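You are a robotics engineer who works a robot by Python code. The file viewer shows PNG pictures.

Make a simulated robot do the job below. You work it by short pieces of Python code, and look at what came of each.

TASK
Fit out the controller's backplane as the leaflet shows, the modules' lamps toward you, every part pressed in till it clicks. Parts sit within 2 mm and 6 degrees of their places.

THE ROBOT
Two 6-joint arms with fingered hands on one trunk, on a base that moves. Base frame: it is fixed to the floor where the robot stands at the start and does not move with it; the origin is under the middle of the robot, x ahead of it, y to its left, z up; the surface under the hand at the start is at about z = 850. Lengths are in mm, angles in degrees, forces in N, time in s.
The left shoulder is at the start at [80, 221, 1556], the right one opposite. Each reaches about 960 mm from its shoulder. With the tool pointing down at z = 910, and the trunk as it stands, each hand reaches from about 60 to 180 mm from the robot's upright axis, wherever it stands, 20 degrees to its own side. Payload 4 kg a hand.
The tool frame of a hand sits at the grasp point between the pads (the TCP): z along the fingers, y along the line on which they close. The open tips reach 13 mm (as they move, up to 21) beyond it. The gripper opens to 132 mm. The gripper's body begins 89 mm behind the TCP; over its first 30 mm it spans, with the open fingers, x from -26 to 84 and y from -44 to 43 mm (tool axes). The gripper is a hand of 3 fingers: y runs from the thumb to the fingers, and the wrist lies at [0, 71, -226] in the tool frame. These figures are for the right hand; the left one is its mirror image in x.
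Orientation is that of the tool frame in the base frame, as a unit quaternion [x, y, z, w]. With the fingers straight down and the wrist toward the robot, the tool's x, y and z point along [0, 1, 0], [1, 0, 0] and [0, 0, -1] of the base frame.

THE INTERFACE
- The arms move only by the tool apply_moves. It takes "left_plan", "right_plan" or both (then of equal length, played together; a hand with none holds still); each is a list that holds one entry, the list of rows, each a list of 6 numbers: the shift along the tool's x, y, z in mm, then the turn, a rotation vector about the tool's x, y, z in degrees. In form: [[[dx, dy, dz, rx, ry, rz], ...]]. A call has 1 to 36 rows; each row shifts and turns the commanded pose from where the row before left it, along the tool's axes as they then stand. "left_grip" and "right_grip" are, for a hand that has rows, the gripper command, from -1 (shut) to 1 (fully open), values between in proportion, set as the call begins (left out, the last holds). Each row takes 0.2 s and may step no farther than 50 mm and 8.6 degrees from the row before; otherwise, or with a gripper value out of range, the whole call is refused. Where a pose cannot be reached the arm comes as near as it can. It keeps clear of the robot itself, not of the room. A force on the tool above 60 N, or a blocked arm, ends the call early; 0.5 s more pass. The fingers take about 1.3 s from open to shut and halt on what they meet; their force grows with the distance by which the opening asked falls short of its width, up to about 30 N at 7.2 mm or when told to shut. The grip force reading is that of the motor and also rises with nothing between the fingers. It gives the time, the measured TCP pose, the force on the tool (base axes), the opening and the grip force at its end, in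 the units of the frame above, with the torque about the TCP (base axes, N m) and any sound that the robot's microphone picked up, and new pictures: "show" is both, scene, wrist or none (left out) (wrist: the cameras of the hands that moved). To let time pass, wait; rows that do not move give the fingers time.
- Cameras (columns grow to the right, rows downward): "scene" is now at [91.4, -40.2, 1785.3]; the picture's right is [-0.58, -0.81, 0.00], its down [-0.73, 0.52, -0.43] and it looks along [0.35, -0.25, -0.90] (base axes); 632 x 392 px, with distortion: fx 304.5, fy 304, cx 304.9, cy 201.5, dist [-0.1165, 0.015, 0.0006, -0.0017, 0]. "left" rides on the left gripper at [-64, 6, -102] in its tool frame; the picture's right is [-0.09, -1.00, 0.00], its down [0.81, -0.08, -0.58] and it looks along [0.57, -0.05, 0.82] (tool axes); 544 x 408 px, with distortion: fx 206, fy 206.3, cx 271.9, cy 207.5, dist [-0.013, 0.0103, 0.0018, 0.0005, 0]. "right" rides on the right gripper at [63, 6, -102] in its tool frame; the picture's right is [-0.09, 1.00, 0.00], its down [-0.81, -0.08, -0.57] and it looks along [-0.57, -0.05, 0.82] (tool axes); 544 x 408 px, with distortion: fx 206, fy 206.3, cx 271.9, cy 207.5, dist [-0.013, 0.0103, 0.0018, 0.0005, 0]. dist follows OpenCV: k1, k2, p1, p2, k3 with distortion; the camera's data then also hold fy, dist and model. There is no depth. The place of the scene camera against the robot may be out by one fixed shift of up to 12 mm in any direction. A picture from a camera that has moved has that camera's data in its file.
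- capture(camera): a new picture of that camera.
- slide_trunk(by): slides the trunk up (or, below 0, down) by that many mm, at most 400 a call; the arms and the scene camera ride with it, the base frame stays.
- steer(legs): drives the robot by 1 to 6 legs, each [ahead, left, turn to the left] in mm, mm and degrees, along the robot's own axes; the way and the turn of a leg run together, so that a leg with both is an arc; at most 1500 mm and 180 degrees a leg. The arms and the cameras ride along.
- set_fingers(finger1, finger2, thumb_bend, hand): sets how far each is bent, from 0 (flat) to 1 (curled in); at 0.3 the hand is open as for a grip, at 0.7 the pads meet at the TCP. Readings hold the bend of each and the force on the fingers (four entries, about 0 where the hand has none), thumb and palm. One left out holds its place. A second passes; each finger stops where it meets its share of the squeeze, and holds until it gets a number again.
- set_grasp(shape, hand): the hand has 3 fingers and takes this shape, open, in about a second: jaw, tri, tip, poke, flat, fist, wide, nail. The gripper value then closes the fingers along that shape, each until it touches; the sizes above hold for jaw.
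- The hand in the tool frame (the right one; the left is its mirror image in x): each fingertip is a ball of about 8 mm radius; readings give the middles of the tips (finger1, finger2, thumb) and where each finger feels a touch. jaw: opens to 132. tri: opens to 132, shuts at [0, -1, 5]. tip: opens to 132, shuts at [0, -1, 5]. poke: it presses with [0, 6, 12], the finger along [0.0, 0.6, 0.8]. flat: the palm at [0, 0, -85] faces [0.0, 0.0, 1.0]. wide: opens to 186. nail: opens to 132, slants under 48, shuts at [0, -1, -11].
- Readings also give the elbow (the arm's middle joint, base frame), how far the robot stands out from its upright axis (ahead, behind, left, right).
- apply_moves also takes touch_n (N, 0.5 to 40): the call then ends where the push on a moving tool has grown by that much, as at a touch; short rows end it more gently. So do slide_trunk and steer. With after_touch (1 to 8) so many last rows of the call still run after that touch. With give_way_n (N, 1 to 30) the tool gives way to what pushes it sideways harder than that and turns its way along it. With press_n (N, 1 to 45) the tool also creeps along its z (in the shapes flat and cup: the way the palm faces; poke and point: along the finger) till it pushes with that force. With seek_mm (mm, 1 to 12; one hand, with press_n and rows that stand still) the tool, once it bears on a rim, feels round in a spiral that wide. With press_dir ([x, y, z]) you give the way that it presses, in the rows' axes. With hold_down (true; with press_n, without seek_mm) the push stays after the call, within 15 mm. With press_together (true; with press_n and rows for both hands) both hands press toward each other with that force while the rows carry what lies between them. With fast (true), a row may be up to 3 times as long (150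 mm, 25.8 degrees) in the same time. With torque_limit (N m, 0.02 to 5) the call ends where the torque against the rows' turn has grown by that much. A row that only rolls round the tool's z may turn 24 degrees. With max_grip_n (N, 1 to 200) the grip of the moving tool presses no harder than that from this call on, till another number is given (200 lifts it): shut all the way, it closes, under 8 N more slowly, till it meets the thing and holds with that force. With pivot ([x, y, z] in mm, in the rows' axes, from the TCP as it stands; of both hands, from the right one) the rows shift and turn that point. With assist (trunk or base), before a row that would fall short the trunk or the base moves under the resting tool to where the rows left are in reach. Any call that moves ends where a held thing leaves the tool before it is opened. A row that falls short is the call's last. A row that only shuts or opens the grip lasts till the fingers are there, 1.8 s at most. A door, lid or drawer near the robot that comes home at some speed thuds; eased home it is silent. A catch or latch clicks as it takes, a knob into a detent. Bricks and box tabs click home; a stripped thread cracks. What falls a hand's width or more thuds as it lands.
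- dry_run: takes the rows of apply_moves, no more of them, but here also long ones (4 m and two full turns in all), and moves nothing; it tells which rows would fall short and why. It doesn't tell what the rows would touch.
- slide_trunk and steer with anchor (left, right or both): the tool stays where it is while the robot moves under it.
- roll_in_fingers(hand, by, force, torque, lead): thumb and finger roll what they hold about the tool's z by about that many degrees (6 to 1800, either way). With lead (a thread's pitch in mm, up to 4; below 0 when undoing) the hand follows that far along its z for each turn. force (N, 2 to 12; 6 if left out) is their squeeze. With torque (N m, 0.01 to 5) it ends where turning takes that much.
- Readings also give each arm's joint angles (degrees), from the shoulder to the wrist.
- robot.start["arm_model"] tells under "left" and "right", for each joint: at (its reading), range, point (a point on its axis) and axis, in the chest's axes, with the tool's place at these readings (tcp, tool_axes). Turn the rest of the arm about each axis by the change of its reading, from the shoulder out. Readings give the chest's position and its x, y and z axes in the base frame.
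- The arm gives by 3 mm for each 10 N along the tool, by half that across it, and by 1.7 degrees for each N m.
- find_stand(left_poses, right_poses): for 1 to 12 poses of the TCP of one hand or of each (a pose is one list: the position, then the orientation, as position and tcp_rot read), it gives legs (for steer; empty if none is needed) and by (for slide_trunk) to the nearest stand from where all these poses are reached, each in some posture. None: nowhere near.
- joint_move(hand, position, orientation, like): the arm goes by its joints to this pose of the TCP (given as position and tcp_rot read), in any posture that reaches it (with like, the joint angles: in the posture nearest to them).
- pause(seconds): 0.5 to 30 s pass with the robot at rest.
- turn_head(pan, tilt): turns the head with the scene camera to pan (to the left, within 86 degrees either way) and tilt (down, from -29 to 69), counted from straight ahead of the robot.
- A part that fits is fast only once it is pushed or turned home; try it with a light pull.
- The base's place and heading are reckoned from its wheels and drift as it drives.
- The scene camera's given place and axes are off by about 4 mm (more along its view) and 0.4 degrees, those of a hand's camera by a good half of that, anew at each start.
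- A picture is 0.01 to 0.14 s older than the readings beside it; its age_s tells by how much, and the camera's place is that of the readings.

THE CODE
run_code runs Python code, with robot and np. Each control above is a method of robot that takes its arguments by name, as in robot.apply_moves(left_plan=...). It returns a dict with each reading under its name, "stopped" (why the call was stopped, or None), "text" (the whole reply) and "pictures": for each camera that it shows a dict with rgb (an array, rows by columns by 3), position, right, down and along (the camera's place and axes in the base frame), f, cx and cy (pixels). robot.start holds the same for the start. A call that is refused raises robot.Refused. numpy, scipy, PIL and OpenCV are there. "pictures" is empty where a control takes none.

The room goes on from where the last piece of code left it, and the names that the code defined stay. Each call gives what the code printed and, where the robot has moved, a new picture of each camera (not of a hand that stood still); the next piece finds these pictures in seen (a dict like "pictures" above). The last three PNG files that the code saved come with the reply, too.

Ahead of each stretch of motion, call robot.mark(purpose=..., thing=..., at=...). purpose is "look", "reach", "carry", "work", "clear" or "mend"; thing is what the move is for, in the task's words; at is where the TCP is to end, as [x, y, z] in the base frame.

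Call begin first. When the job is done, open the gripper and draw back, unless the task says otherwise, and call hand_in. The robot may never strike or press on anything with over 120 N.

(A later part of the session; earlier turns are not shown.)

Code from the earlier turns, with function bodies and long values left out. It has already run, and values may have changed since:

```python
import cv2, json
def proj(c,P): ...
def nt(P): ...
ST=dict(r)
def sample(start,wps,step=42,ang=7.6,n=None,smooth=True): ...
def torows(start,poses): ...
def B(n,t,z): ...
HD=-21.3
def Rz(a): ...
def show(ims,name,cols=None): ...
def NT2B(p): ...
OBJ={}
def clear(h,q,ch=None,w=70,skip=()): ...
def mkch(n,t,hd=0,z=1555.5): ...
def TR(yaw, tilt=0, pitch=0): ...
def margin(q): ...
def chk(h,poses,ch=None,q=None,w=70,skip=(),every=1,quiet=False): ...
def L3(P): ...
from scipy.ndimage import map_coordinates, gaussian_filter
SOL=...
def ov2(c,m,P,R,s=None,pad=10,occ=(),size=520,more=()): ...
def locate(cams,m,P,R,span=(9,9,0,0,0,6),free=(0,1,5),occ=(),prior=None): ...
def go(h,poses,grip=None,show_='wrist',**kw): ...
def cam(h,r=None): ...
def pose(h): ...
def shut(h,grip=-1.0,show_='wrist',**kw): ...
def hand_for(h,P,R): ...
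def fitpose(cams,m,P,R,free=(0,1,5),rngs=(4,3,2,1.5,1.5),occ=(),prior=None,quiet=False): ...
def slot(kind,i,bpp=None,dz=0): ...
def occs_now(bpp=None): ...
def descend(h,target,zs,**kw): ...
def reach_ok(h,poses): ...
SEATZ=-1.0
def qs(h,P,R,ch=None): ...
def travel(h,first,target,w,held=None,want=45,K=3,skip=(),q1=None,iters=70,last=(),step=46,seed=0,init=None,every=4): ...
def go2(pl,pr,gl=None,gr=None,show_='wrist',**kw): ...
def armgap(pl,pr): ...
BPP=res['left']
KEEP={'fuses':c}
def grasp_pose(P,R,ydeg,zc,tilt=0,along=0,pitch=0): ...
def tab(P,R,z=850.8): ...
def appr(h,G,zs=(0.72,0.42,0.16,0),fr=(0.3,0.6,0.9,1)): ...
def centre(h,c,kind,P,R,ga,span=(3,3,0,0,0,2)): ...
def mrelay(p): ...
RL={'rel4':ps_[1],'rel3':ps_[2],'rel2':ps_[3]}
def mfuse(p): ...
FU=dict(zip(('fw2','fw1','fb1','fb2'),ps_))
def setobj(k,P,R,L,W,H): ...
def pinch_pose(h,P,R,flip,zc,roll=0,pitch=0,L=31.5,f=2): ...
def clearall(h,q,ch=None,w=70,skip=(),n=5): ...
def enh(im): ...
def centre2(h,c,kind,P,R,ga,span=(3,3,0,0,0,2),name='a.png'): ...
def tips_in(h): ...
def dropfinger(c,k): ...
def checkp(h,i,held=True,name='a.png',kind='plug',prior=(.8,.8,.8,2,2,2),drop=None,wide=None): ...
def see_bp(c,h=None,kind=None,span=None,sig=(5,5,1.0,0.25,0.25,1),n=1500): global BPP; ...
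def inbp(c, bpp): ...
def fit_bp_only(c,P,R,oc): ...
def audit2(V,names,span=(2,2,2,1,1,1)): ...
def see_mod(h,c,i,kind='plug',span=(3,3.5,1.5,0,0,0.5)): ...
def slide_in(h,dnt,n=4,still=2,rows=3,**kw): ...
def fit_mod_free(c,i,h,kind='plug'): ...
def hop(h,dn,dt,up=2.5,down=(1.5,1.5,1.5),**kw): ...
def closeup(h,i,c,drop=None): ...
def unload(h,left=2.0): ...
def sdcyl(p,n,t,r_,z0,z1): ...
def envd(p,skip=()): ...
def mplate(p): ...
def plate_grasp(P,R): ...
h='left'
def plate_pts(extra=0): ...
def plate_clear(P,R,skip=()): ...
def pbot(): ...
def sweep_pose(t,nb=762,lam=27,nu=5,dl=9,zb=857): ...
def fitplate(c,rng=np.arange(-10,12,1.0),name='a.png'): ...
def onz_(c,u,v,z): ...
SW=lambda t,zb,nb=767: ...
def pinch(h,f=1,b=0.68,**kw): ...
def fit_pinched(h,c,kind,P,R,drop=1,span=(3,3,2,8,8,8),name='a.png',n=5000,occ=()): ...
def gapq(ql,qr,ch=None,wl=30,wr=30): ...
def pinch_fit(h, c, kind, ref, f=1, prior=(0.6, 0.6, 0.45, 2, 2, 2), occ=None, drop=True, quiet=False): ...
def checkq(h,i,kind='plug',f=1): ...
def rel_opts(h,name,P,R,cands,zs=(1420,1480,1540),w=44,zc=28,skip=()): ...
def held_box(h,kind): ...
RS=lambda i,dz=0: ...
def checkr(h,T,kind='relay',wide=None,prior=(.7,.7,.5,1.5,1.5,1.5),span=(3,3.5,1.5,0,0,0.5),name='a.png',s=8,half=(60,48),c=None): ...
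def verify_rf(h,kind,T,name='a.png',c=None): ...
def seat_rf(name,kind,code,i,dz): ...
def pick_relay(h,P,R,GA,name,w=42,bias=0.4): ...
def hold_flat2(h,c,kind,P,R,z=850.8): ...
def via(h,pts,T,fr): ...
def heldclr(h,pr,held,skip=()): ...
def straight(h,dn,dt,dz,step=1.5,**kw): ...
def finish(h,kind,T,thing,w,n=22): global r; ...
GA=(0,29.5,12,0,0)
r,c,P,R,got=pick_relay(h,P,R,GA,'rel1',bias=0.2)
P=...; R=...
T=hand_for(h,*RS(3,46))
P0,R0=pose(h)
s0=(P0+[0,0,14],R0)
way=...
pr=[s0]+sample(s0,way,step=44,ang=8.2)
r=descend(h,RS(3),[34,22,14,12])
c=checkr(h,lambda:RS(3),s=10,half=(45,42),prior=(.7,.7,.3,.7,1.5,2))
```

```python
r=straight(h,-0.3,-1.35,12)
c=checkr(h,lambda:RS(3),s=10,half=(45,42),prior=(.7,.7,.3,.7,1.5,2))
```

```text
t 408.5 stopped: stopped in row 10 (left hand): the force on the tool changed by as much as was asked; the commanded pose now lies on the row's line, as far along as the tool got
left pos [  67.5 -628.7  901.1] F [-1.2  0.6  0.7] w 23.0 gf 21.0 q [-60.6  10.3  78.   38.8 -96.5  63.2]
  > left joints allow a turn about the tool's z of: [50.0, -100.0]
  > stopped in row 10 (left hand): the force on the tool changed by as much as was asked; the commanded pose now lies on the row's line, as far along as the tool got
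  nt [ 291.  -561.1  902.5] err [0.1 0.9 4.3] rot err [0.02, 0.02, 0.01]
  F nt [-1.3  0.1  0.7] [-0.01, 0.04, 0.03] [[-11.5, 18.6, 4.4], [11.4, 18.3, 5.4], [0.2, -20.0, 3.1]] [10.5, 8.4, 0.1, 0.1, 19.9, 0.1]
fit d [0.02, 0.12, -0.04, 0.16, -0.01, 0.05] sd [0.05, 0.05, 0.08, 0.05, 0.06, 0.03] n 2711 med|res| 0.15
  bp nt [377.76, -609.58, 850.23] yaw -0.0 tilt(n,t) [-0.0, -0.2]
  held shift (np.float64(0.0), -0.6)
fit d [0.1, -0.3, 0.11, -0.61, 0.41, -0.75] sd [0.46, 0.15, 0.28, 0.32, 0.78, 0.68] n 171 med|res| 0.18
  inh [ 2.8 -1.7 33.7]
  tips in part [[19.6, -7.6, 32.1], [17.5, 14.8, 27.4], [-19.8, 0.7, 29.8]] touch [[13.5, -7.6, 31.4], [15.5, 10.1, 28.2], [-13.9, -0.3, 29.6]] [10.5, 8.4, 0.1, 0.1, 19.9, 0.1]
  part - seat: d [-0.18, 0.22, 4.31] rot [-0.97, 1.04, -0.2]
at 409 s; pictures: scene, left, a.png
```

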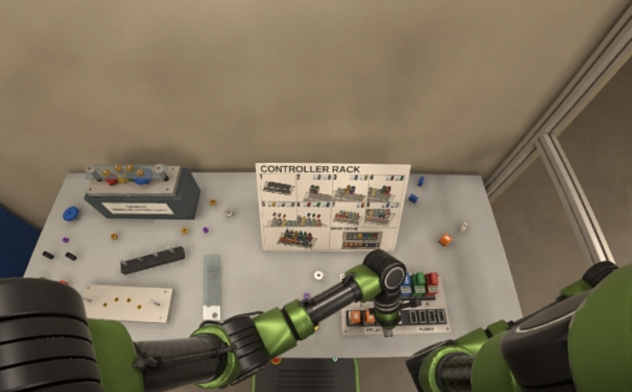

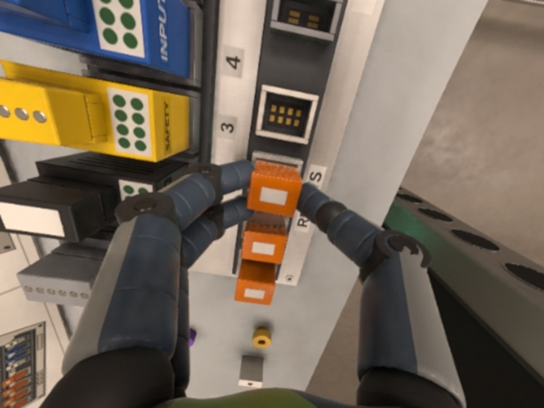

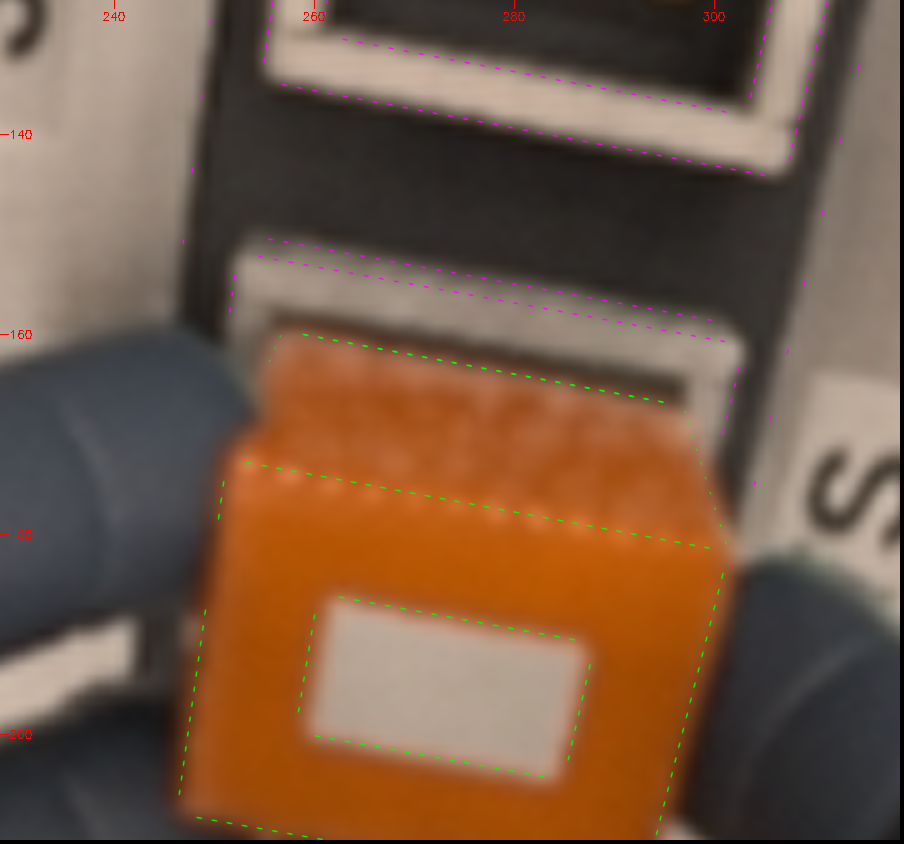

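```python
ok=finish(h,'relay',lambda:RS(3),'orange relay',39,n=21)
if not ok: c=checkr(h,lambda:RS(3),s=10,half=(45,42))
```

```text
t 410.4 stopped: None
left pos [  67.3 -629.2  896.2] F [-1.6  3.  17.4] w 24.4 gf 20.9 q [-60.5  10.5  76.4  38.7 -95.2  62.1]
  > left joints allow a turn about the tool's z of: [140.0, -100.0]
  > heard: snap
  moved [-0.   0.  -5.8] T [0.02, 0.05, 0.01] [('left_mean force', [-1.25, 1.91, 12.51]), ('right_mean force', [-0.06, 0.03, 0.13])]
True [12.2, 10.2, 0.0, 0.1, 24.5, 0.1] [[-11.5, 18.6, 4.4], [12.2, 17.3, 4.1], [0.2, -20.0, 3.1]]
t 411.1 stopped: None
left pos [  68.  -629.2  896.8] F [-1.7 -1.8  1.8] w 24.5 gf 20.3 q [-60.5  10.4  76.9  38.7 -95.6  62.5]
  > left joints allow a turn about the tool's z of: [60.0, -100.0]
  nt [ 291.9 -561.5  896.8] err [ 1.4 -0.9 -6.8] rot err [0.11, 0.01, -0.06]
  F nt [-0.9 -2.3  1.8]
t 412.2 stopped: None
left pos [  67.2 -627.5  896. ] F [ 0.1  0.  -0.3] w 37.2 gf 0.0 q [-60.5  10.3  76.8  38.6 -95.5  62.4]
  > left joints allow a turn about the tool's z of: [60.0, -100.0]
  tips [[-12.2, 27.7, 6.1], [11.8, 27.3, 5.5], [0.0, -28.4, 4.3]] ff [0.0, 0.1, 0.1, 0.0, 0.1, 0.0] T [0.0, 0.0, 0.01] nt [ 290.9 -559.8  896.5]
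fit d [0.05, 0.05, 0.11, 0.08, -0.08, 0.02] sd [0.04, 0.05, 0.07, 0.05, 0.06, 0.03] n 2666 med|res| 0.12
  bp nt [377.71, -609.5, 851.52] yaw -0.1 tilt(n,t) [-0.1, -0.1]
fit d [0.12, 0.16, -1.6, -0.39, 0.17, 0.12] sd [0.23, 0.25, 0.7, 0.42, 0.38, 0.51] n 131 med|res| 0.10
  against seat [0.1 0.2 1.9] [-0.4  0.2  0.1]
at 412 s; pictures: scene, left, a.png
```

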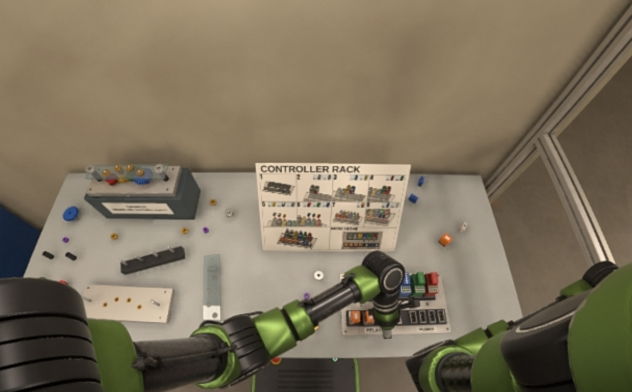

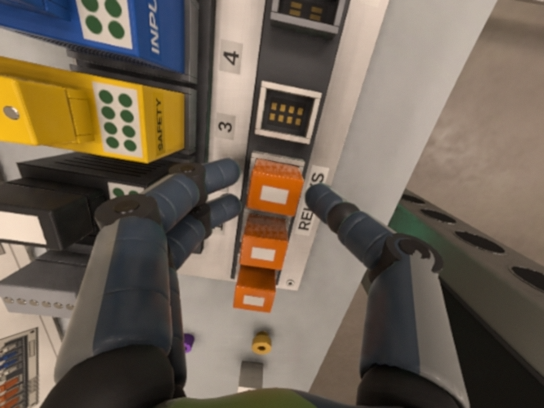

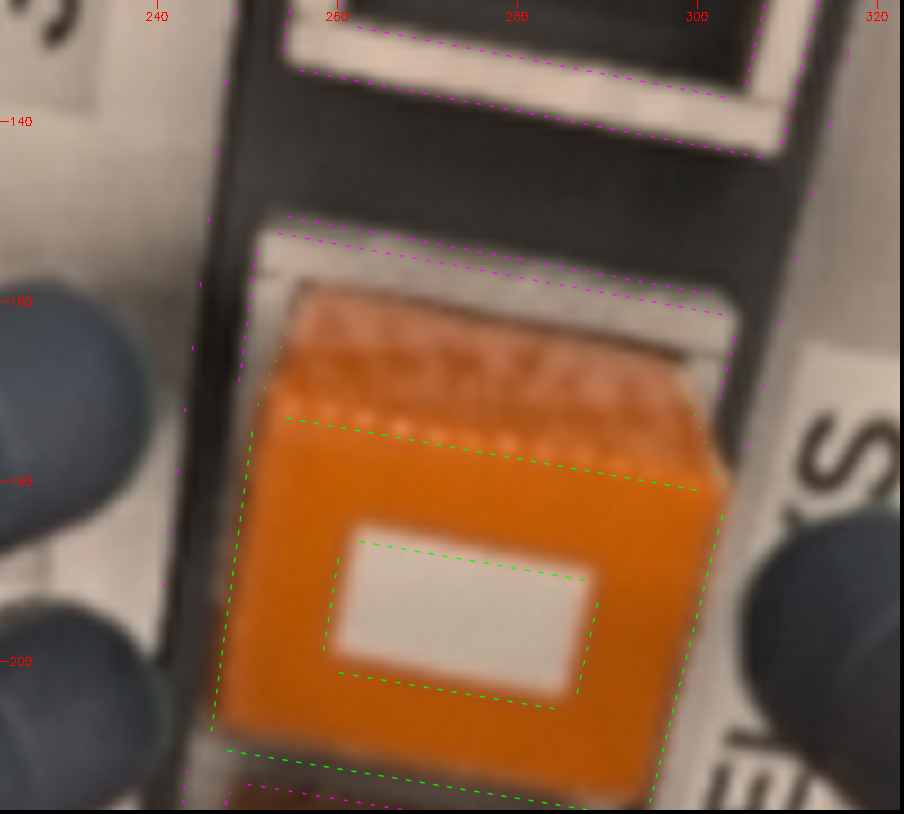

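```python
c=cam(h,r);o=occs_now()+[(SOL['bp'],*BPP)]
P,R=fitpose([c],'relay',*RS(3),range(6),(1.5,1.2,1.2),o,prior=(.3,.3,3,.6,.6,.6));show([ov2(c,'relay',P,R,occ=o,pad=15,size=600)],'a.png')
seat_rf('r3','relay','r',3,SEATZ)
FS=lambda i,dz=0:slot('f',i,dz=SEATZ+dz)
def feas(h,G,ch,w,skip,up=45):
    out=[]
    for q in qs(h,*G,ch):
        q2=[x for x in qs(h,G[0]+[0,0,up],G[1],ch) if np.abs(x-q).max()<40]
        if q2 and min(margin(q),margin(q2[0]))>-1: out.append((q,clear(h,q,ch,w,skip)))
    return out
def fmt(o): return ' '.join('[q4 %d q6 %d q7 %d %d %s]'%(q[2],q[4],q[5],cl[0],cl[1]) for q,cl in o) or '-'
for bt in (-345,-480,-600):
  for z in (1440,1540):
    ch=mkch(55,bt,0.4,z);print('== base',bt,'z',z)
    for roll in (0,-10,-20):
        s='  rel4 roll %d: '%roll+' | '.join(fmt(feas('right',grasp_pose(*tab(*RL['rel4']),yd,30,roll),ch,42,('rel4',))) for yd in (0,180))
        s+='  -> '+' | '.join(fmt(feas('right',grasp_pose(*RS(4),yd,30,roll),ch,38,('bpl',))) for yd in (0,180));print(s)
```

```text
fit d [0.06, -0.1, 0.95, 0.29, 0.18, -0.15] sd [0.23, 0.25, 0.57, 0.42, 0.39, 0.5] n 131 med|res| 0.20
== base -345 z 1440
  rel4 roll 0: - | [q4 93 q6 -94 q7 102 46 finger-table]  -> - | -
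  rel4 roll -10: - | [q4 99 q6 -87 q7 97 44 finger-table]  -> - | -
  rel4 roll -20: - | [q4 104 q6 -78 q7 91 42 finger-table]  -> - | -
== base -345 z 1540
  rel4 roll 0: [q4 66 q6 -99 q7 -66 46 finger-table] | [q4 75 q6 -81 q7 92 46 finger-table]  -> - | [q4 120 q6 -41 q7 140 5 finger-yellow]
  rel4 roll -10: [q4 54 q6 -102 q7 -71 44 finger-table] | [q4 82 q6 -74 q7 86 44 finger-table]  -> - | -
  rel4 roll -20: [q4 35 q6 -100 q7 -73 42 finger-table] | [q4 87 q6 -65 q7 79 42 finger-table]  -> - | [q4 117 q6 -51 q7 -138 4 finger-yellow]
== base -480 z 1440
  rel4 roll 0: - | [q4 105 q6 -86 q7 116 46 finger-table]  -> - | -
  rel4 roll -10: - | [q4 111 q6 -77 q7 112 44 finger-table]  -> - | [q4 133 q6 -84 q7 -123 5 finger-yellow]
  rel4 roll -20: - | [q4 114 q6 -67 q7 108 42 finger-table]  -> - | [q4 128 q6 -95 q7 -126 4 finger-yellow]
== base -480 z 1540
  rel4 roll 0: - | [q4 89 q6 -73 q7 106 46 finger-table]  -> - | [q4 118 q6 -58 q7 -114 5 finger-yellow]
  rel4 roll -10: - | [q4 94 q6 -63 q7 102 44 finger-table]  -> - | [q4 115 q6 -72 q7 -113 5 finger-yellow]
  rel4 roll -20: - | [q4 96 q6 -52 q7 99 42 finger-table]  -> - | [q4 110 q6 -83 q7 -115 4 finger-yellow]
== base -600 z 1440
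  rel4 roll 0: - | [q4 110 q6 -76 q7 132 46 finger-table]  -> - | [q4 126 q6 -88 q7 -113 5 finger-yellow]
  rel4 roll -10: - | [q4 114 q6 -68 q7 132 44 finger-table]  -> - | [q4 121 q6 -97 q7 -118 5 finger-yellow]
  rel4 roll -20: - | [q4 115 q6 -58 q7 133 42 finger-table]  -> - | [q4 115 q6 -105 q7 -124 4 finger-yellow]
== base -600 z 1540
  rel4 roll 0: - | [q4 93 q6 -62 q7 123 46 finger-table]  -> - | [q4 109 q6 -75 q7 -103 5 finger-yellow]
  rel4 roll -10: - | [q4 97 q6 -52 q7 124 44 finger-table]  -> - | [q4 104 q6 -85 q7 -107 5 finger-yellow]
  rel4 roll -20: - | [q4 98 q6 -42 q7 128 42 finger-table]  -> - | [q4 98 q6 -93 q7 -112 4 finger-yellow]
at 412 s; pictures: a.png
```

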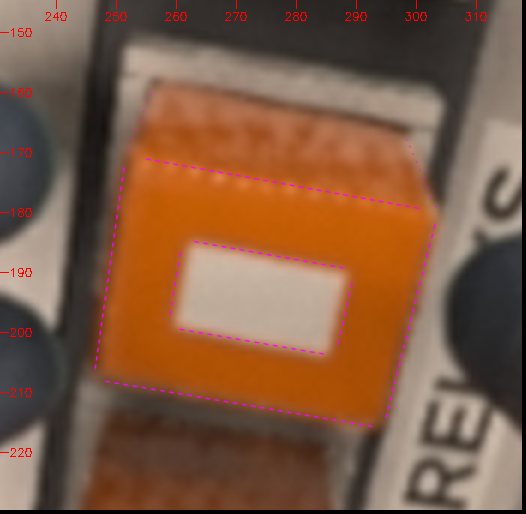

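```python
for bt in (-345,-480,-600):
  for z in (1400,1470,1540):
    ch=mkch(55,bt,0.4,z);print('== base',bt,'z',z)
    for roll in (0,10,-10):
        print('  roll',roll)
        for k in ('fb1','fb2','fw2'):
            print('    ',k,' | '.join(fmt(feas('right',pinch_pose('right',*tab(*FU[k]),fl,20,roll,0,28.3,1),ch,42,(k,))) for fl in (0,180)))
        print('     slots',' | '.join(fmt(feas('right',pinch_pose('right',*FS(i),180,20,roll,0,28.3,1),ch,30,('bpl',))) for i in (1,2,3)))
```

```text
== base -345 z 1400
  roll 0
     fb1 - | [q4 79 q6 -77 q7 125 35 finger-table]
     fb2 [q4 59 q6 -57 q7 -154 -1 finger-wall] | -
     fw2 [q4 91 q6 -66 q7 -165 22 finger-rel4] | -
     slots - | - | -
  roll 10
     fb1 - | [q4 69 q6 -82 q7 128 35 finger-table]
     fb2 [q4 60 q6 -56 q7 -157 1 finger-wall] | -
     fw2 - | -
     slots - | - | -
  roll -10
     fb1 - | [q4 86 q6 -70 q7 122 31 finger-table]
     fb2 [q4 56 q6 -57 q7 -150 -15 fore-board] | -
     fw2 [q4 90 q6 -65 q7 -162 21 finger-rel4] | -
     slots - | - | -
== base -345 z 1470
  roll 0
     fb1 - | [q4 67 q6 -67 q7 119 35 finger-table]
     fb2 [q4 43 q6 -44 q7 -148 -1 finger-wall] | -
     fw2 [q4 80 q6 -55 q7 -163 22 finger-rel4] | -
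     slots [q4 130 q6 -48 q7 154 4 finger-green] | [q4 129 q6 -54 q7 142 5 finger-green] | [q4 127 q6 -59 q7 134 4 finger-red]
  roll 10
     fb1 [q4 42 q6 -102 q7 -39 -30 fore-board] | [q4 55 q6 -72 q7 121 35 finger-table]
     fb2 [q4 44 q6 -43 q7 -156 1 finger-wall] | -
     fw2 - | -
     slots [q4 129 q6 -63 q7 142 4 finger-green] | [q4 127 q6 -69 q7 137 4 finger-red] | [q4 125 q6 -73 q7 134 4 finger-red]
  roll -10
     fb1 - | [q4 75 q6 -60 q7 115 31 finger-table]
     fb2 [q4 38 q6 -45 q7 -140 -14 fore-board] | -
     fw2 [q4 79 q6 -55 q7 -157 21 finger-rel4] | -
     slots - | [q4 129 q6 -40 q7 160 4 finger-green] | [q4 128 q6 -44 q7 143 4 finger-red]
== base -345 z 1540
  roll 0
     fb1 - | [q4 50 q6 -56 q7 109 35 finger-table]
     fb2 - | -
     fw2 [q4 66 q6 -43 q7 -159 22 finger-rel4] | -
     slots [q4 117 q6 -39 q7 149 4 finger-green] | [q4 116 q6 -45 q7 136 5 finger-green] | [q4 115 q6 -50 q7 128 4 finger-red]
  roll 10
     fb1 - | [q4 31 q6 -59 q7 109 35 finger-table]
     fb2 - | -
     fw2 - | -
     slots [q4 116 q6 -55 q7 136 4 finger-green] | [q4 114 q6 -60 q7 131 4 finger-red] | [q4 112 q6 -64 q7 127 4 finger-red]
  roll -10
     fb1 - | [q4 59 q6 -49 q7 106 31 finger-table]
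     fb2 - | -
     fw2 [q4 64 q6 -43 q7 -150 21 finger-rel4] | -
     slots - | [q4 116 q6 -30 q7 159 4 finger-green] | [q4 115 q6 -34 q7 138 4 finger-red]
== base -480 z 1400
  roll 0
     fb1 - | [q4 86 q6 -72 q7 140 35 finger-table]
     fb2 [q4 66 q6 -64 q7 -140 -1 finger-wall] | -
     fw2 [q4 102 q6 -72 q7 -150 22 finger-rel4] | -
     slots - | - | -
  roll 10
     fb1 - | [q4 79 q6 -78 q7 142 35 finger-table]
     fb2 [q4 69 q6 -62 q7 -143 1 finger-wall] | -
     fw2 [q4 104 q6 -71 q7 -152 25 finger-rel4] | -
     slots - | - | -
  roll -10
     fb1 - | [q4 92 q6 -65 q7 138 31 finger-table]
     fb2 [q4 60 q6 -65 q7 -138 -4 finger-wall] | -
     fw2 [q4 99 q6 -74 q7 -148 21 finger-rel4] | -
     slots - | - | -
== base -480 z 1470
  roll 0
     fb1 - | [q4 75 q6 -62 q7 134 35 finger-table]
     fb2 [q4 51 q6 -52 q7 -134 -1 finger-wall] | -
     fw2 [q4 92 q6 -62 q7 -145 22 finger-rel4] | -
     slots [q4 129 q6 -68 q7 -112 4 finger-green] | [q4 130 q6 -59 q7 -123 5 finger-green] | [q4 131 q6 -50 q7 -140 4 finger-red]
  roll 10
     fb1 - | [q4 67 q6 -68 q7 135 35 finger-table]
     fb2 [q4 56 q6 -50 q7 -139 1 finger-wall] | -
     fw2 [q4 93 q6 -59 q7 -150 25 finger-rel4] | -
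     slots [q4 131 q6 -51 q7 -128 4 finger-green] | [q4 131 q6 -46 q7 -151 4 finger-red] | -
  roll -10
     fb1 - | [q4 81 q6 -54 q7 133 31 finger-table]
     fb2 [q4 43 q6 -54 q7 -128 -4 finger-wall] | -
     fw2 [q4 89 q6 -65 q7 -142 21 finger-rel4] | -
     slots [q4 126 q6 -83 q7 -109 4 finger-green] | [q4 128 q6 -76 q7 -113 4 finger-green] | [q4 129 q6 -67 q7 -120 4 finger-red]
== base -480 z 1540
  roll 0
     fb1 - | [q4 60 q6 -51 q7 127 35 finger-table]
     fb2 - | -
     fw2 [q4 79 q6 -51 q7 -140 22 finger-rel4] | -
     slots [q4 116 q6 -60 q7 -105 4 finger-green] | [q4 117 q6 -51 q7 -116 5 finger-green] | [q4 118 q6 -41 q7 -134 4 finger-red]
  roll 10
     fb1 - | [q4 49 q6 -56 q7 126 35 finger-table]
     fb2 [q4 32 q6 -34 q7 -131 1 finger-wall] | -
     fw2 [q4 80 q6 -47 q7 -147 25 finger-rel4] | -
     slots [q4 118 q6 -42 q7 -123 4 finger-green] | [q4 118 q6 -36 q7 -149 4 finger-red] | -
  roll -10
     fb1 - | [q4 67 q6 -42 q7 127 31 finger-table]
     fb2 - | -
     fw2 [q4 75 q6 -55 q7 -134 21 finger-rel4] | -
     slots [q4 113 q6 -75 q7 -101 4 finger-green] | [q4 114 q6 -68 q7 -106 4 finger-green] | [q4 115 q6 -60 q7 -113 4 finger-red]
== base -600 z 1400
  roll 0
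     fb1 - | [q4 86 q6 -67 q7 153 35 finger-table]
     fb2 [q4 63 q6 -68 q7 -128 -1 finger-wall] | -
     fw2 [q4 105 q6 -80 q7 -135 22 finger-rel4] | -
     slots [q4 133 q6 -99 q7 -106 4 finger-green] | - | -
  roll 10
     fb1 - | [q4 80 q6 -72 q7 154 35 finger-table]
     fb2 [q4 69 q6 -65 q7 -130 1 finger-wall] | -
     fw2 [q4 109 q6 -75 q7 -135 25 finger-rel4] | -
     slots - | - | -
  roll -10
     fb1 - | [q4 90 q6 -61 q7 154 31 finger-table]
     fb2 [q4 54 q6 -70 q7 -126 -4 finger-wall] | -
     fw2 [q4 101 q6 -84 q7 -135 21 finger-rel4] | -
     slots - | - | [q4 133 q6 -102 q7 -113 4 finger-red]
== base -600 z 1470
  roll 0
     fb1 - | [q4 75 q6 -56 q7 149 35 finger-table]
     fb2 [q4 48 q6 -57 q7 -120 -1 finger-wall] | -
     fw2 [q4 95 q6 -70 q7 -129 22 finger-rel4] | -
     slots [q4 122 q6 -90 q7 -98 4 finger-green] | [q4 124 q6 -87 q7 -99 5 finger-green] | [q4 126 q6 -82 q7 -102 4 finger-red]
  roll 10
     fb1 - | [q4 68 q6 -62 q7 148 35 finger-table]
     fb2 [q4 55 q6 -54 q7 -124 1 finger-wall] | -
     fw2 [q4 98 q6 -64 q7 -131 25 finger-rel4] | -
     slots [q4 125 q6 -78 q7 -95 4 finger-green] | [q4 127 q6 -74 q7 -98 2 elbow-fence] | [q4 129 q6 -68 q7 -102 0 elbow-fence]
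  roll -10
     fb1 - | [q4 79 q6 -49 q7 152 31 finger-table]
     fb2 [q4 34 q6 -59 q7 -115 -4 finger-wall] | -
     fw2 [q4 90 q6 -75 q7 -127 21 finger-rel4] | -
     slots [q4 116 q6 -100 q7 -102 4 finger-green] | [q4 119 q6 -97 q7 -103 4 finger-green] | [q4 122 q6 -94 q7 -104 4 finger-red]
== base -600 z 1540
  roll 0
     fb1 - | [q4 60 q6 -44 q7 144 35 finger-table]
     fb2 - | -
     fw2 [q4 82 q6 -59 q7 -122 22 finger-rel4] | -
     slots [q4 109 q6 -81 q7 -91 4 finger-green] | [q4 111 q6 -78 q7 -92 5 finger-green] | [q4 113 q6 -74 q7 -94 4 finger-red]
  roll 10
     fb1 - | [q4 51 q6 -50 q7 140 35 finger-table]
     fb2 [q4 31 q6 -38 q7 -114 1 finger-wall] | -
     fw2 [q4 86 q6 -53 q7 -126 25 finger-rel4] | -
     slots [q4 113 q6 -69 q7 -88 4 finger-green] | [q4 114 q6 -65 q7 -91 4 finger-red] | [q4 116 q6 -59 q7 -96 4 finger-red]
  roll -10
     fb1 - | [q4 65 q6 -37 q7 148 31 finger-table]
     fb2 - | -
     fw2 [q4 76 q6 -65 q7 -119 21 finger-rel4] | -
     slots [q4 104 q6 -91 q7 -94 4 finger-green] | [q4 107 q6 -89 q7 -95 4 finger-green] | [q4 109 q6 -86 q7 -96 4 finger-red]
at 412 s; pictures: none, as the robot has not moved
```

```python
def wallimg(c,n,tr,zr,res=1.0):
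    T_,Z_=np.meshgrid(np.arange(tr[0],tr[1],res),np.arange(zr[1],zr[0],-res));Pw=(np.c_[np.full(T_.size,n),T_.ravel(),Z_.ravel()])@Rz(HD).T
    uv=proj(c,Pw).reshape(*T_.shape,2).astype(np.float32);g=np.asarray(c['rgb']).astype(np.float32).mean(2)
    m=np.zeros(g.shape,np.float32);m[3:175,250:540]=1;m[175:230,380:540]=1;m[230:400,470:540]=1
    return cv2.remap(g,uv[...,0],uv[...,1],cv2.INTER_LINEAR),cv2.remap(m,uv[...,0],uv[...,1],cv2.INTER_LINEAR)>0.99
def hp(a,m):
    w=m.astype(float);f=lambda s:gaussian_filter(a*w,s)/(gaussian_filter(w,s)+1e-6);return (f(2.5)-f(14))
print(np.abs(B(800,10,900)-np.array([800,10,900.])@Rz(HD).T).max())
for a,b,tr in (('gap3','gap4',(170,520)),('gap2','gap3',(270,600)),('gap1','gap4',(50,420))):
    o=[]
    for n in range(806,850,3):
        A,ma=wallimg(KEEP[a],n,tr,(900,1330),1.5);Bb,mb=wallimg(KEEP[b],n,tr,(900,1330),1.5);m=ma&mb;mm=gaussian_filter(m.astype(float),4)>0.97
        x,y=hp(A,m)[mm],hp(Bb,m)[mm];o.append((n,round(np.corrcoef(x,y)[0,1],2)))
    print(a,b,mm.sum(),o)
show([np.repeat(np.clip(128+25*hp(*wallimg(KEEP[k],825,(170,520),(900,1330),1.5)),0,255).astype(np.uint8)[...,None],3,2) for k in ('gap3','gap4')],'a.png')
```

```text
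1.1368683772161603e-13
gap3 gap4 16552 [(806, np.float64(0.88)), (809, np.float64(0.85)), (812, np.float64(0.78)), (815, np.float64(0.69)), (818, np.float64(0.57)), (821, np.float64(0.5)), (824, np.float64(0.48)), (827, np.float64(0.46)), (830, np.float64(0.41)), (833, np.float64(0.36)), (836, np.float64(0.31)), (839, np.float64(0.26)), (842, np.float64(0.22)), (845, np.float64(0.19)), (848, np.float64(0.18))]
gap2 gap3 15605 [(806, np.float64(0.66)), (809, np.float64(0.75)), (812, np.float64(0.79)), (815, np.float64(0.72)), (818, np.float64(0.57)), (821, np.float64(0.43)), (824, np.float64(0.37)), (827, np.float64(0.37)), (830, np.float64(0.4)), (833, np.float64(0.42)), (836, np.float64(0.43)), (839, np.float64(0.44)), (842, np.float64(0.44)), (845, np.float64(0.42)), (848, np.float64(0.41))]
gap1 gap4 23762 [(806, np.float64(0.85)), (809, np.float64(0.84)), (812, np.float64(0.83)), (815, np.float64(0.82)), (818, np.float64(0.81)), (821, np.float64(0.8)), (824, np.float64(0.79)), (827, np.float64(0.78)), (830, np.float64(0.76)), (833, np.float64(0.73)), (836, np.float64(0.71)), (839, np.float64(0.68)), (842, np.float64(0.66)), (845, np.float64(0.65)), (848, np.float64(0.64))]
at 412 s; pictures: a.png
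```

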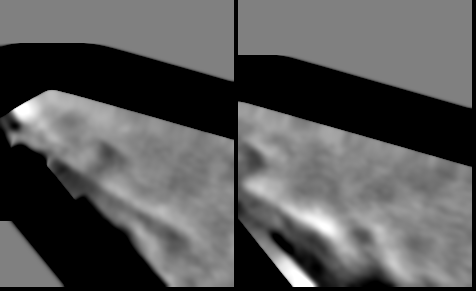

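```python
def wallimg(c,n,tr,zr,res=1.0):
    T_,Z_=np.meshgrid(np.arange(tr[0],tr[1],res),np.arange(zr[1],zr[0],-res));Pw=(np.c_[np.full(T_.size,n),T_.ravel(),Z_.ravel()])@Rz(HD).T
    uv=proj(c,Pw).reshape(*T_.shape,2).astype(np.float32);g=np.log(np.asarray(c['rgb']).astype(np.float32).mean(2)+1)
    m=np.zeros(g.shape,np.float32);m[3:160,285:540]=1;m[160:225,385:540]=1;m[225:400,475:540]=1
    return cv2.remap(g,uv[...,0],uv[...,1],cv2.INTER_LINEAR),cv2.remap(m,uv[...,0],uv[...,1],cv2.INTER_LINEAR)>0.99
def hp(a,m,s0=1.5,s1=6):
    w=m.astype(float);f=lambda s:gaussian_filter(a*w,s)/(gaussian_filter(w,s)+1e-6);return (f(s0)-f(s1))
for a,b,tr in (('gap3','gap4',(150,560)),('gap2','gap3',(230,640)),('gap1','gap4',(20,460)),('gap4','gap5',(20,460))):
    o=[]
    for n in range(808,846,2):
        A,ma=wallimg(KEEP[a],n,tr,(900,1330),1.5);Bb,mb=wallimg(KEEP[b],n,tr,(900,1330),1.5);m=ma&mb;mm=gaussian_filter(m.astype(float),5)>0.98
        x,y=hp(A,m)[mm],hp(Bb,m)[mm];o.append('%d:%.2f'%(n,np.corrcoef(x,y)[0,1]))
    print(a,b,mm.sum(),*o)
show([np.repeat(np.clip(128+8000*hp(*wallimg(KEEP[k],822,(150,560),(900,1330),1.5)),0,255).astype(np.uint8)[...,None],3,2) for k in ('gap3','gap4')],'a.png')
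```

```text
gap3 gap4 5313 808:-0.16 810:-0.18 812:-0.13 814:-0.10 816:-0.09 818:-0.07 820:-0.07 822:-0.05 824:-0.03 826:-0.01 828:-0.04 830:-0.06 832:-0.11 834:-0.09 836:-0.06 838:-0.03 840:0.02 842:0.07 844:0.10
gap2 gap3 6405 808:0.12 810:0.21 812:0.27 814:0.29 816:0.27 818:0.23 820:0.19 822:0.16 824:0.14 826:0.12 828:0.10 830:0.11 832:0.10 834:0.07 836:0.06 838:0.06 840:0.04 842:0.02 844:-0.01
gap1 gap4 9566 808:-0.02 810:0.01 812:0.03 814:0.04 816:0.05 818:0.06 820:0.06 822:0.06 824:0.07 826:0.06 828:0.07 830:0.06 832:0.04 834:0.03 836:0.02 838:-0.01 840:-0.02 842:-0.04 844:-0.06
gap4 gap5 1652 808:-0.36 810:-0.25 812:-0.08 814:0.18 816:0.30 818:0.34 820:0.38 822:0.35 824:0.32 826:0.33 828:0.27 830:0.30 832:0.30 834:0.31 836:0.31 838:0.33 840:0.31 842:0.29 844:0.26
at 412 s; pictures: a.png
```

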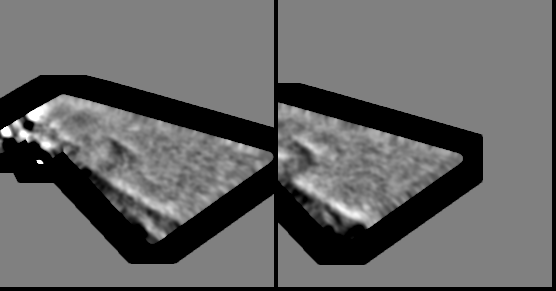

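```python
def row(h,Gs,ch,w,skip): return ' | '.join(fmt(feas(h,G,ch,w,skip)) for G in Gs)
for bt in (-345,-430,-520):
  for z in (1470,1540):
    ch=mkch(55,bt,0.4,z);print('== base',bt,'z',z)
    for roll in (-8,-15,-20):
        print('  rel4',roll,row('right',[grasp_pose(*tab(*RL['rel4']),0,30,roll)],ch,42,('rel4',)),'->',row('right',[grasp_pose(*RS(4),180,30,roll)],ch,38,('bpl',)))
    for roll,pitch in ((0,0),(10,0),(15,0)):
        print('  fb1 w',roll,row('right',[grasp_pose(*tab(*FU['fb1']),90,20,roll,0,pitch)],ch,30,('fb1',)),'->',row('right',[grasp_pose(*FS(3),90,20,roll,0,pitch)],ch,26,('bpl',)))
    for roll in (0,-10):
        print('  fb2 p',roll,row('right',[pinch_pose('right',*tab(*FU['fb2']),0,20,roll,5,28.3,1)],ch,40,('fb2',)),'->',row('right',[pinch_pose('right',*FS(2),180,20,roll,0,28.3,1)],ch,30,('bpl',)))
    for roll in (0,-10):
        print('  fw1 L',roll,row('left',[pinch_pose('left',*tab(*FU['fw1']),180,20,roll,0,28.3,1)],ch,42,('fw1',)),'->',row('left',[pinch_pose('left',*FS(4),180,20,roll,0,28.3,1)],ch,30,('bpl',)))
```

```text
== base -345 z 1470
  rel4 -8 - -> -
  rel4 -15 - -> [q4 131 q6 -50 q7 -157 5 finger-yellow]
  rel4 -20 - -> [q4 130 q6 -58 q7 -146 4 finger-yellow]
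  fb1 w 0 [q4 71 q6 -56 q7 -145 -22 wrist-board] -> [q4 126 q6 -75 q7 -111 36 finger-green]
  fb1 w 10 [q4 75 q6 -52 q7 -149 9 wrist-board] -> [q4 128 q6 -61 q7 -110 38 finger-green]
  fb1 w 15 [q4 76 q6 -49 q7 -151 26 wrist-board] -> [q4 128 q6 -53 q7 -112 38 finger-green]
  fb2 p 0 [q4 50 q6 -41 q7 -146 3 finger-wall] -> [q4 129 q6 -54 q7 142 5 finger-green]
  fb2 p -10 [q4 46 q6 -43 q7 -139 -18 fore-board] -> [q4 129 q6 -40 q7 160 4 finger-green]
  fw1 L 0 [q4 118 q6 -91 q7 -94 20 finger-nut3] -> -
  fw1 L -10 [q4 122 q6 -80 q7 -90 21 finger-nut3] -> [q4 38 q6 -79 q7 -70 4 finger-red]
== base -345 z 1540
  rel4 -8 [q4 57 q6 -101 q7 -70 44 finger-table] -> -
  rel4 -15 [q4 46 q6 -102 q7 -72 43 finger-table] -> [q4 118 q6 -42 q7 -150 5 finger-yellow]
  rel4 -20 [q4 35 q6 -100 q7 -73 42 finger-table] -> [q4 117 q6 -51 q7 -138 4 finger-yellow]
  fb1 w 0 [q4 55 q6 -44 q7 -138 -22 wrist-board] -> [q4 113 q6 -67 q7 -104 36 finger-green]
  fb1 w 10 [q4 59 q6 -39 q7 -145 9 wrist-board] -> [q4 115 q6 -52 q7 -103 38 finger-green]
  fb1 w 15 [q4 60 q6 -36 q7 -149 26 wrist-board] -> [q4 115 q6 -44 q7 -105 38 finger-green]
  fb2 p 0 - -> [q4 116 q6 -45 q7 136 5 finger-green]
  fb2 p -10 - -> [q4 116 q6 -30 q7 159 4 finger-green]
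  fw1 L 0 [q4 105 q6 -83 q7 -87 20 finger-nut3] -> -
  fw1 L -10 [q4 109 q6 -71 q7 -83 21 finger-nut3] -> -
== base -430 z 1470
  rel4 -8 - -> [q4 131 q6 -66 q7 -128 5 finger-yellow]
  rel4 -15 - -> [q4 129 q6 -77 q7 -126 5 finger-yellow]
  rel4 -20 - -> [q4 127 q6 -83 q7 -126 4 finger-yellow]
  fb1 w 0 [q4 74 q6 -61 q7 -135 -22 wrist-board] -> [q4 127 q6 -94 q7 -86 36 finger-green]
  fb1 w 10 [q4 79 q6 -55 q7 -137 10 wrist-board] -> [q4 129 q6 -84 q7 -75 38 finger-green]
  fb1 w 15 [q4 80 q6 -52 q7 -138 26 wrist-board] -> [q4 129 q6 -79 q7 -69 38 finger-green]
  fb2 p 0 [q4 56 q6 -47 q7 -137 3 finger-wall] -> [q4 131 q6 -45 q7 -159 5 finger-green]
  fb2 p -10 [q4 50 q6 -49 q7 -131 -8 fore-board] -> [q4 129 q6 -58 q7 -129 4 finger-green]
  fw1 L 0 [q4 125 q6 -80 q7 -98 20 finger-nut3] -> [q4 57 q6 -93 q7 -82 6 finger-red]
  fw1 L -10 [q4 127 q6 -65 q7 -100 21 finger-nut3] -> [q4 70 q6 -89 q7 -79 4 finger-red]
== base -430 z 1540
  rel4 -8 - -> [q4 118 q6 -58 q7 -121 5 finger-yellow]
  rel4 -15 - -> [q4 116 q6 -69 q7 -119 5 finger-yellow]
  rel4 -20 - -> [q4 114 q6 -76 q7 -118 4 finger-yellow]
  fb1 w 0 [q4 58 q6 -50 q7 -128 -21 wrist-board] -> [q4 114 q6 -86 q7 -79 36 finger-green]
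  fb1 w 10 [q4 64 q6 -43 q7 -131 10 wrist-board] -> [q4 116 q6 -76 q7 -68 38 finger-green]
  fb1 w 15 [q4 66 q6 -40 q7 -134 27 wrist-board] -> [q4 116 q6 -72 q7 -62 38 finger-green]
  fb2 p 0 [q4 31 q6 -32 q7 -122 3 finger-wall] -> [q4 118 q6 -35 q7 -155 5 finger-green]
  fb2 p -10 - -> [q4 116 q6 -51 q7 -122 4 finger-green]
  fw1 L 0 [q4 112 q6 -72 q7 -91 20 finger-nut3] -> [q4 36 q6 -81 q7 -72 6 finger-red]
  fw1 L -10 [q4 114 q6 -56 q7 -93 21 finger-nut3] -> [q4 54 q6 -78 q7 -71 4 finger-red]
== base -520 z 1470
  rel4 -8 - -> [q4 125 q6 -84 q7 -117 5 finger-yellow]
  rel4 -15 - -> [q4 122 q6 -91 q7 -119 5 finger-yellow]
  rel4 -20 - -> [q4 119 q6 -96 q7 -122 4 finger-yellow]
  fb1 w 0 [q4 73 q6 -66 q7 -125 -21 wrist-board] -> -
  fb1 w 10 [q4 79 q6 -59 q7 -125 11 wrist-board] -> -
  fb1 w 15 [q4 81 q6 -55 q7 -125 28 finger-fb2] -> -
  fb2 p 0 [q4 56 q6 -52 q7 -126 3 finger-wall] -> [q4 129 q6 -71 q7 -109 5 finger-green]
  fb2 p -10 [q4 48 q6 -55 q7 -122 0 fore-board] -> [q4 126 q6 -85 q7 -108 4 finger-green]
  fw1 L 0 [q4 128 q6 -54 q7 -122 20 finger-nut3] -> [q4 81 q6 -98 q7 -89 6 finger-red]
  fw1 L -10 [q4 129 q6 -42 q7 -163 21 finger-nut3] -> [q4 90 q6 -92 q7 -84 4 finger-red]
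== base -520 z 1540
  rel4 -8 - -> [q4 113 q6 -75 q7 -110 5 finger-yellow]
  rel4 -15 - -> [q4 110 q6 -83 q7 -112 5 finger-yellow]
  rel4 -20 - -> [q4 107 q6 -88 q7 -114 4 finger-yellow]
  fb1 w 0 [q4 57 q6 -55 q7 -117 -19 wrist-board] -> -
  fb1 w 10 [q4 64 q6 -48 q7 -118 12 wrist-board] -> [q4 114 q6 -102 q7 -43 38 finger-green]
  fb1 w 15 [q4 67 q6 -44 q7 -119 28 finger-fb2] -> [q4 114 q6 -101 q7 -35 38 finger-green]
  fb2 p 0 [q4 33 q6 -39 q7 -112 3 finger-wall] -> [q4 116 q6 -63 q7 -102 5 finger-green]
  fb2 p -10 - -> [q4 113 q6 -78 q7 -100 4 finger-green]
  fw1 L 0 [q4 115 q6 -47 q7 -115 20 finger-nut3] -> [q4 68 q6 -89 q7 -81 6 finger-red]
  fw1 L -10 [q4 116 q6 -32 q7 -162 21 finger-nut3] -> [q4 77 q6 -82 q7 -77 4 finger-red]
at 412 s; pictures: none, as the robot has not moved
```

```python
GAr=(0,29.5,-18,0,0)
Gr=grasp_pose(*tab(*RL['rel4']),*GAr);Grp=(Gr[0]+[0,0,42],Gr[1])
pR=travel('right',[],Grp,w=42,want=45,K=2,iters=50,every=2)
GAl=(180,20.5,0,0,28.3,1)
Gl=pinch_pose('left',*tab(*FU['fw1']),*GAl);Glp=(Gl[0]+[0,0,60]+NT2B(np.array([0,130,0.])),Gl[1]);print(qs('left',*Glp))
P0,R0=pose('left');s0=(P0+[0,0,22],R0)
pL=[s0]+travel('left',[s0,(P0+[0,0,42],R0)],Glp,w=40,want=45,K=3,iters=80,every=2)
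print(len(pL),len(pR),armgap(pL,pR))
```

```text
path cost 80 clear [81, 80, 79, 80, 80, 81, 82, 83, 83, 84, 83, 82, 81, 81, 80, 80, 81, 83, 87, 92, 92, 81, 71, 62, 53, 42, 31, 25]
0 [ 236.8 -927.1 1047.4] [  63.2    0.1  115.2  -39.9 -104.4 -116.8] e0.0 78 hand-fence
2 [ 316.2 -914.2 1016.4] [  52.7    4.7  104.6  -39.1 -105.1 -113. ] e0.0 82 hand-fence
4 [ 401.  -911.9 1002. ] [  45.    11.9   93.3  -36.1 -103.9 -108.5] e0.0 80 hand-fence
6 [ 483.9 -898.3  987.7] [  38.5   20.4   79.3  -32.9 -103.4 -100.4] e0.0 89 hand-fence
8 [ 526.7 -838.3  947.1] [  29.9   26.9   61.   -32.4 -107.2  -86.2] e0.0 51 finger-rel4
9 [ 529.3 -800.8  926.1] [  25.3   29.7   51.3  -32.8 -110.   -78.1] e0.0 25 finger-rel4
worst (25.2, 'finger-rel4', 9) max e 0.0 min margin 0
rows 10
[array([ -46.1,  -42.4,  126.1,  -37.7,  -67.3, -108.5])]
path cost 205 clear [22, 29, 37, 45, 53, 54, 51, 50, 49, 49, 46, 47, 47, 47, 47, 47, 47, 46, 46, 46, 47, 45, 44, 37, 26, 19, 13, 2]
0 [ 290.8 -559.7  939.7] [ -60.1    9.8   84.6   39.5 -101.5   66.3] e0.0 23 finger-black
2 [ 280.6 -552.   964.8] [ -58.6    3.7   94.8   40.8 -103.7   52.1] e0.0 43 finger-black
4 [ 279.3 -535.   988.5] [ -55.2   -2.2  103.3   40.7 -105.6   35.2] e0.0 62 finger-black
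6 [ 302.1 -499.2  991.9] [ -47.2   -7.6  107.5   37.1 -106.3   11.8] e0.0 55 finger-pgrey
8 [ 335.4 -436.   971.6] [ -34.6  -12.7  108.1   29.2 -105.   -17.5] e0.0 57 finger-pgrey
10 [ 348.2 -365.8  958.2] [ -23.   -18.   111.1   19.2 -101.8  -44. ] e0.0 64 finger-fw1
12 [ 339.8 -314.8  954.5] [-17.5 -23.1 116.2   9.4 -97.2 -62.8] e0.0 62 finger-fw1
14 [ 321.3 -282.5  948.2] [-17.9 -27.4 120.1   0.3 -92.1 -75.4] e0.0 65 finger-fw1
16 [ 301.6 -259.5  939.7] [-22.  -31.  122.3  -8.2 -86.8 -84.3] e0.0 67 finger-fw1
18 [ 286.1 -239.2  932.9] [-27.4 -34.2 123.8 -16.  -81.7 -91.5] e0.0 65 finger-fw1
20 [ 276.8 -220.   929.6] [-33.4 -37.  124.7 -23.5 -76.7 -97.8] e0.0 72 finger-fw1
22 [ 272.9 -202.9  930.3] [ -39.8  -39.8  125.5  -30.7  -71.9 -103.2] e0.0 86 finger-fw1
24 [ 274.8 -188.6  934.9] [ -46.1  -42.4  126.1  -37.7  -67.3 -108.5] e0.0 88 finger-plate
worst (22.6, 'finger-black', 0) max e 0.0 min margin 4
rows 25
26 10 [83, 69, 55, 39, 40, 62, 98, 139, 182, 221, 251, 277, 297, 315, 330, 342, 345, 343, 342, 342, 342, 344, 347, 351, 356, 361]
at 412 s; pictures: none, as the robot has not moved
```

```python
pR2=[pose('right')]*5+sample(pose('right'),pR,n=len(pL)-5)
print(armgap(pL,pR2))
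d=robot.dry_run(left_plan=[torows(pose('left'),pL+[(Glp[0]-[0,0,30],Glp[1]),(Glp[0]-[0,0,60],Glp[1])])],right_plan=[torows(pose('right'),pR2+[(Gr[0]+[0,0,20],Gr[1]),Gr])]);print(d['text'][:1200])
```

```text
[85, 74, 72, 61, 51, 51, 67, 97, 138, 185, 230, 264, 280, 294, 307, 321, 336, 343, 343, 345, 346, 347, 349, 352, 356, 361]
every row is in reach
left fingertips at the last pose, as now bent (base frame): [[162.0, -261.0, 869.0], [160.0, -285.0, 869.0], [216.0, -278.0, 870.0]]
right fingertips at the last pose, as now bent (base frame): [[220.0, -918.0, 882.0], [228.0, -939.0, 874.0], [181.0, -946.0, 879.0]]
at 412 s; pictures: scene
```

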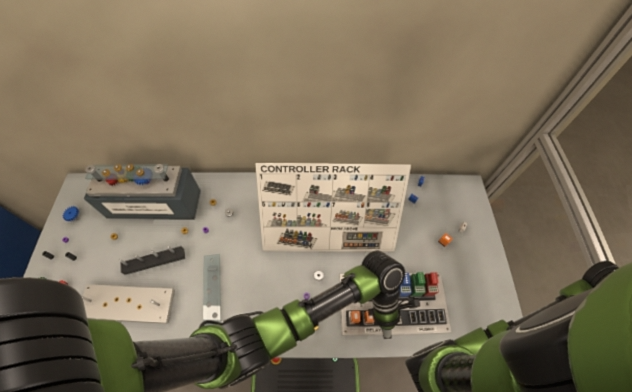

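```python
robot.mark(purpose='reach',thing='orange relay',at=L3(Gr[0]))
r=go2(pL,pR2,gl=42,gr=42,show_='both',max_grip_n=200)
h='right';c=cam(h,r);P,R=locate([c],'relay',*tab(*RL['rel4']),span=(7,7,0,0,0,6));KEEP['rel4a']=c;KEEP['leftwait']=cam('left',r)
show([ov2(c,'relay',P,R,pad=30,size=700)],'a.png')
```

```text
t 418.2 stopped: None
left pos [ 188.1 -274.8  934.9] F [-0.4  0.4 -0.5] w 41.2 gf 0.1 q [ -47.7  -42.8  126.3  -38.7  -67.9 -106.8]
right pos [ 202.4 -940.9  923.1] F [-0.3 -0.6 -0.1] w 40.1 gf 0.1 q [  25.5   29.1   52.1  -33.1 -109.7  -78.4]
  > left joints allow a turn about the tool's z of: [30.0, -70.0]
  > right joints allow a turn about the tool's z of: [10.0, -90.0]
   left nt [ 275.9 -187.8  935.3] err [1.1 0.8 0.4]
   right nt [ 530.1 -803.1  924. ] err [ 0.8 -2.2 -2.1]
fit d [-0.06, 0.02, 1.1] sd [0.22, 0.11, 1.0] n 118 med|res| 0.20
   nt [529.41, -801.4, 850.8] yaw 43.4 tilt(n,t) [-0.1, 0.1]
at 418 s; pictures: scene, right, left, a.png
```

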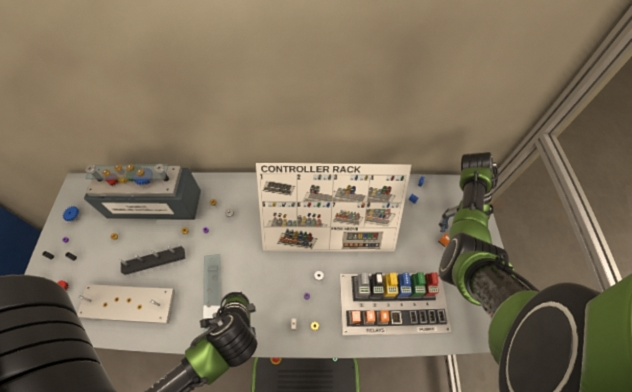

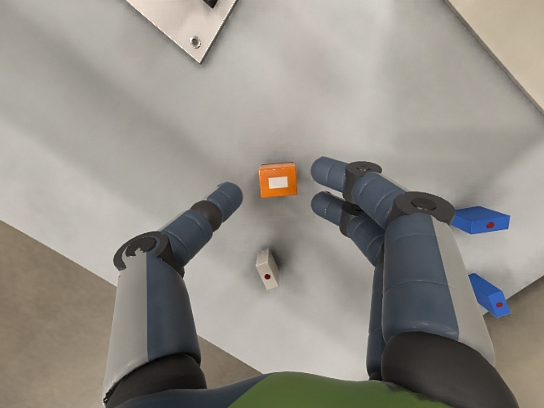

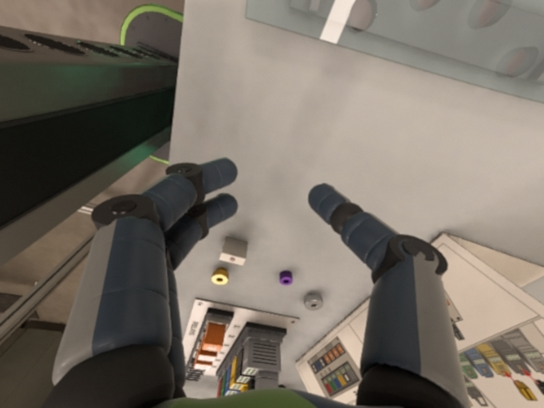

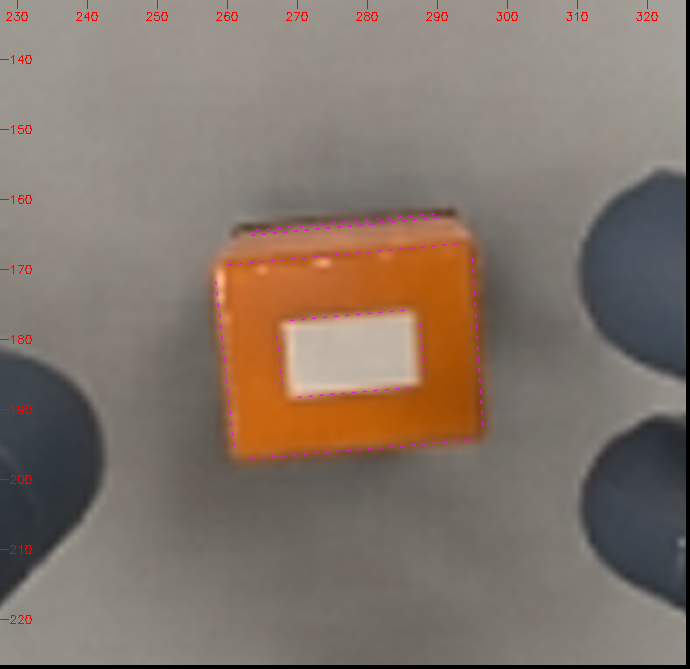

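```python
G=grasp_pose(P,R,*GAr);pr=appr(h,G);chk(h,pr,w=42,skip=('rel4',),quiet=True)
r=go(h,pr);c=cam(h,r);P,R,e=centre(h,c,'relay',P,R,GAr);KEEP['rel4b']=c
print(((np.array(ST[h+'_fingertips'])@c['tcp'][1].T+c['tcp'][0]-P)@R).round(1).tolist())
got=abs(e[0])<0.6 and abs(e[1])<2.5 and abs(e[2])<2.6
if got:
    r=shut(h);print(r[h+'_touch']);c=cam(h,r);P,R=hold_flat2(h,c,'relay',P,R)
show([ov2(c,'relay',P,R,pad=30,size=700)],'a.png')
```

```text
worst (42.2, 'finger-table', 3) max e 0.0 min margin 3
t 419.6 stopped: None
right pos [ 205.4 -937.6  884.8] F [0.  0.5 0.2] w 40.1 gf 0.1 q [  25.1   32.6   39.3  -31.5 -101.9  -72.9]
  > right joints allow a turn about the tool's z of: [20.0, -90.0]
  nt [ 531.7 -799.1  884.1] err [ 0.7  2.5 -0. ] rot err [-0.23, -0.05, -0.25]
fit d [0.37, -0.27, 0.33, 0.15] sd [0.12, 0.15, 0.53, 0.62] n 168 med|res| 0.18
   nt [529.85, -801.19, 851.13] yaw 43.4 tilt(n,t) [-0.1, 0.1]
   right e [-1.3 -1.8 -0.8] rot [-0.   0.2 -0.3]
[[30.9, 12.9, 31.1], [32.1, -10.4, 24.3], [-26.6, 1.6, 28.9]]
at 420 s; pictures: scene, right, a.png
```

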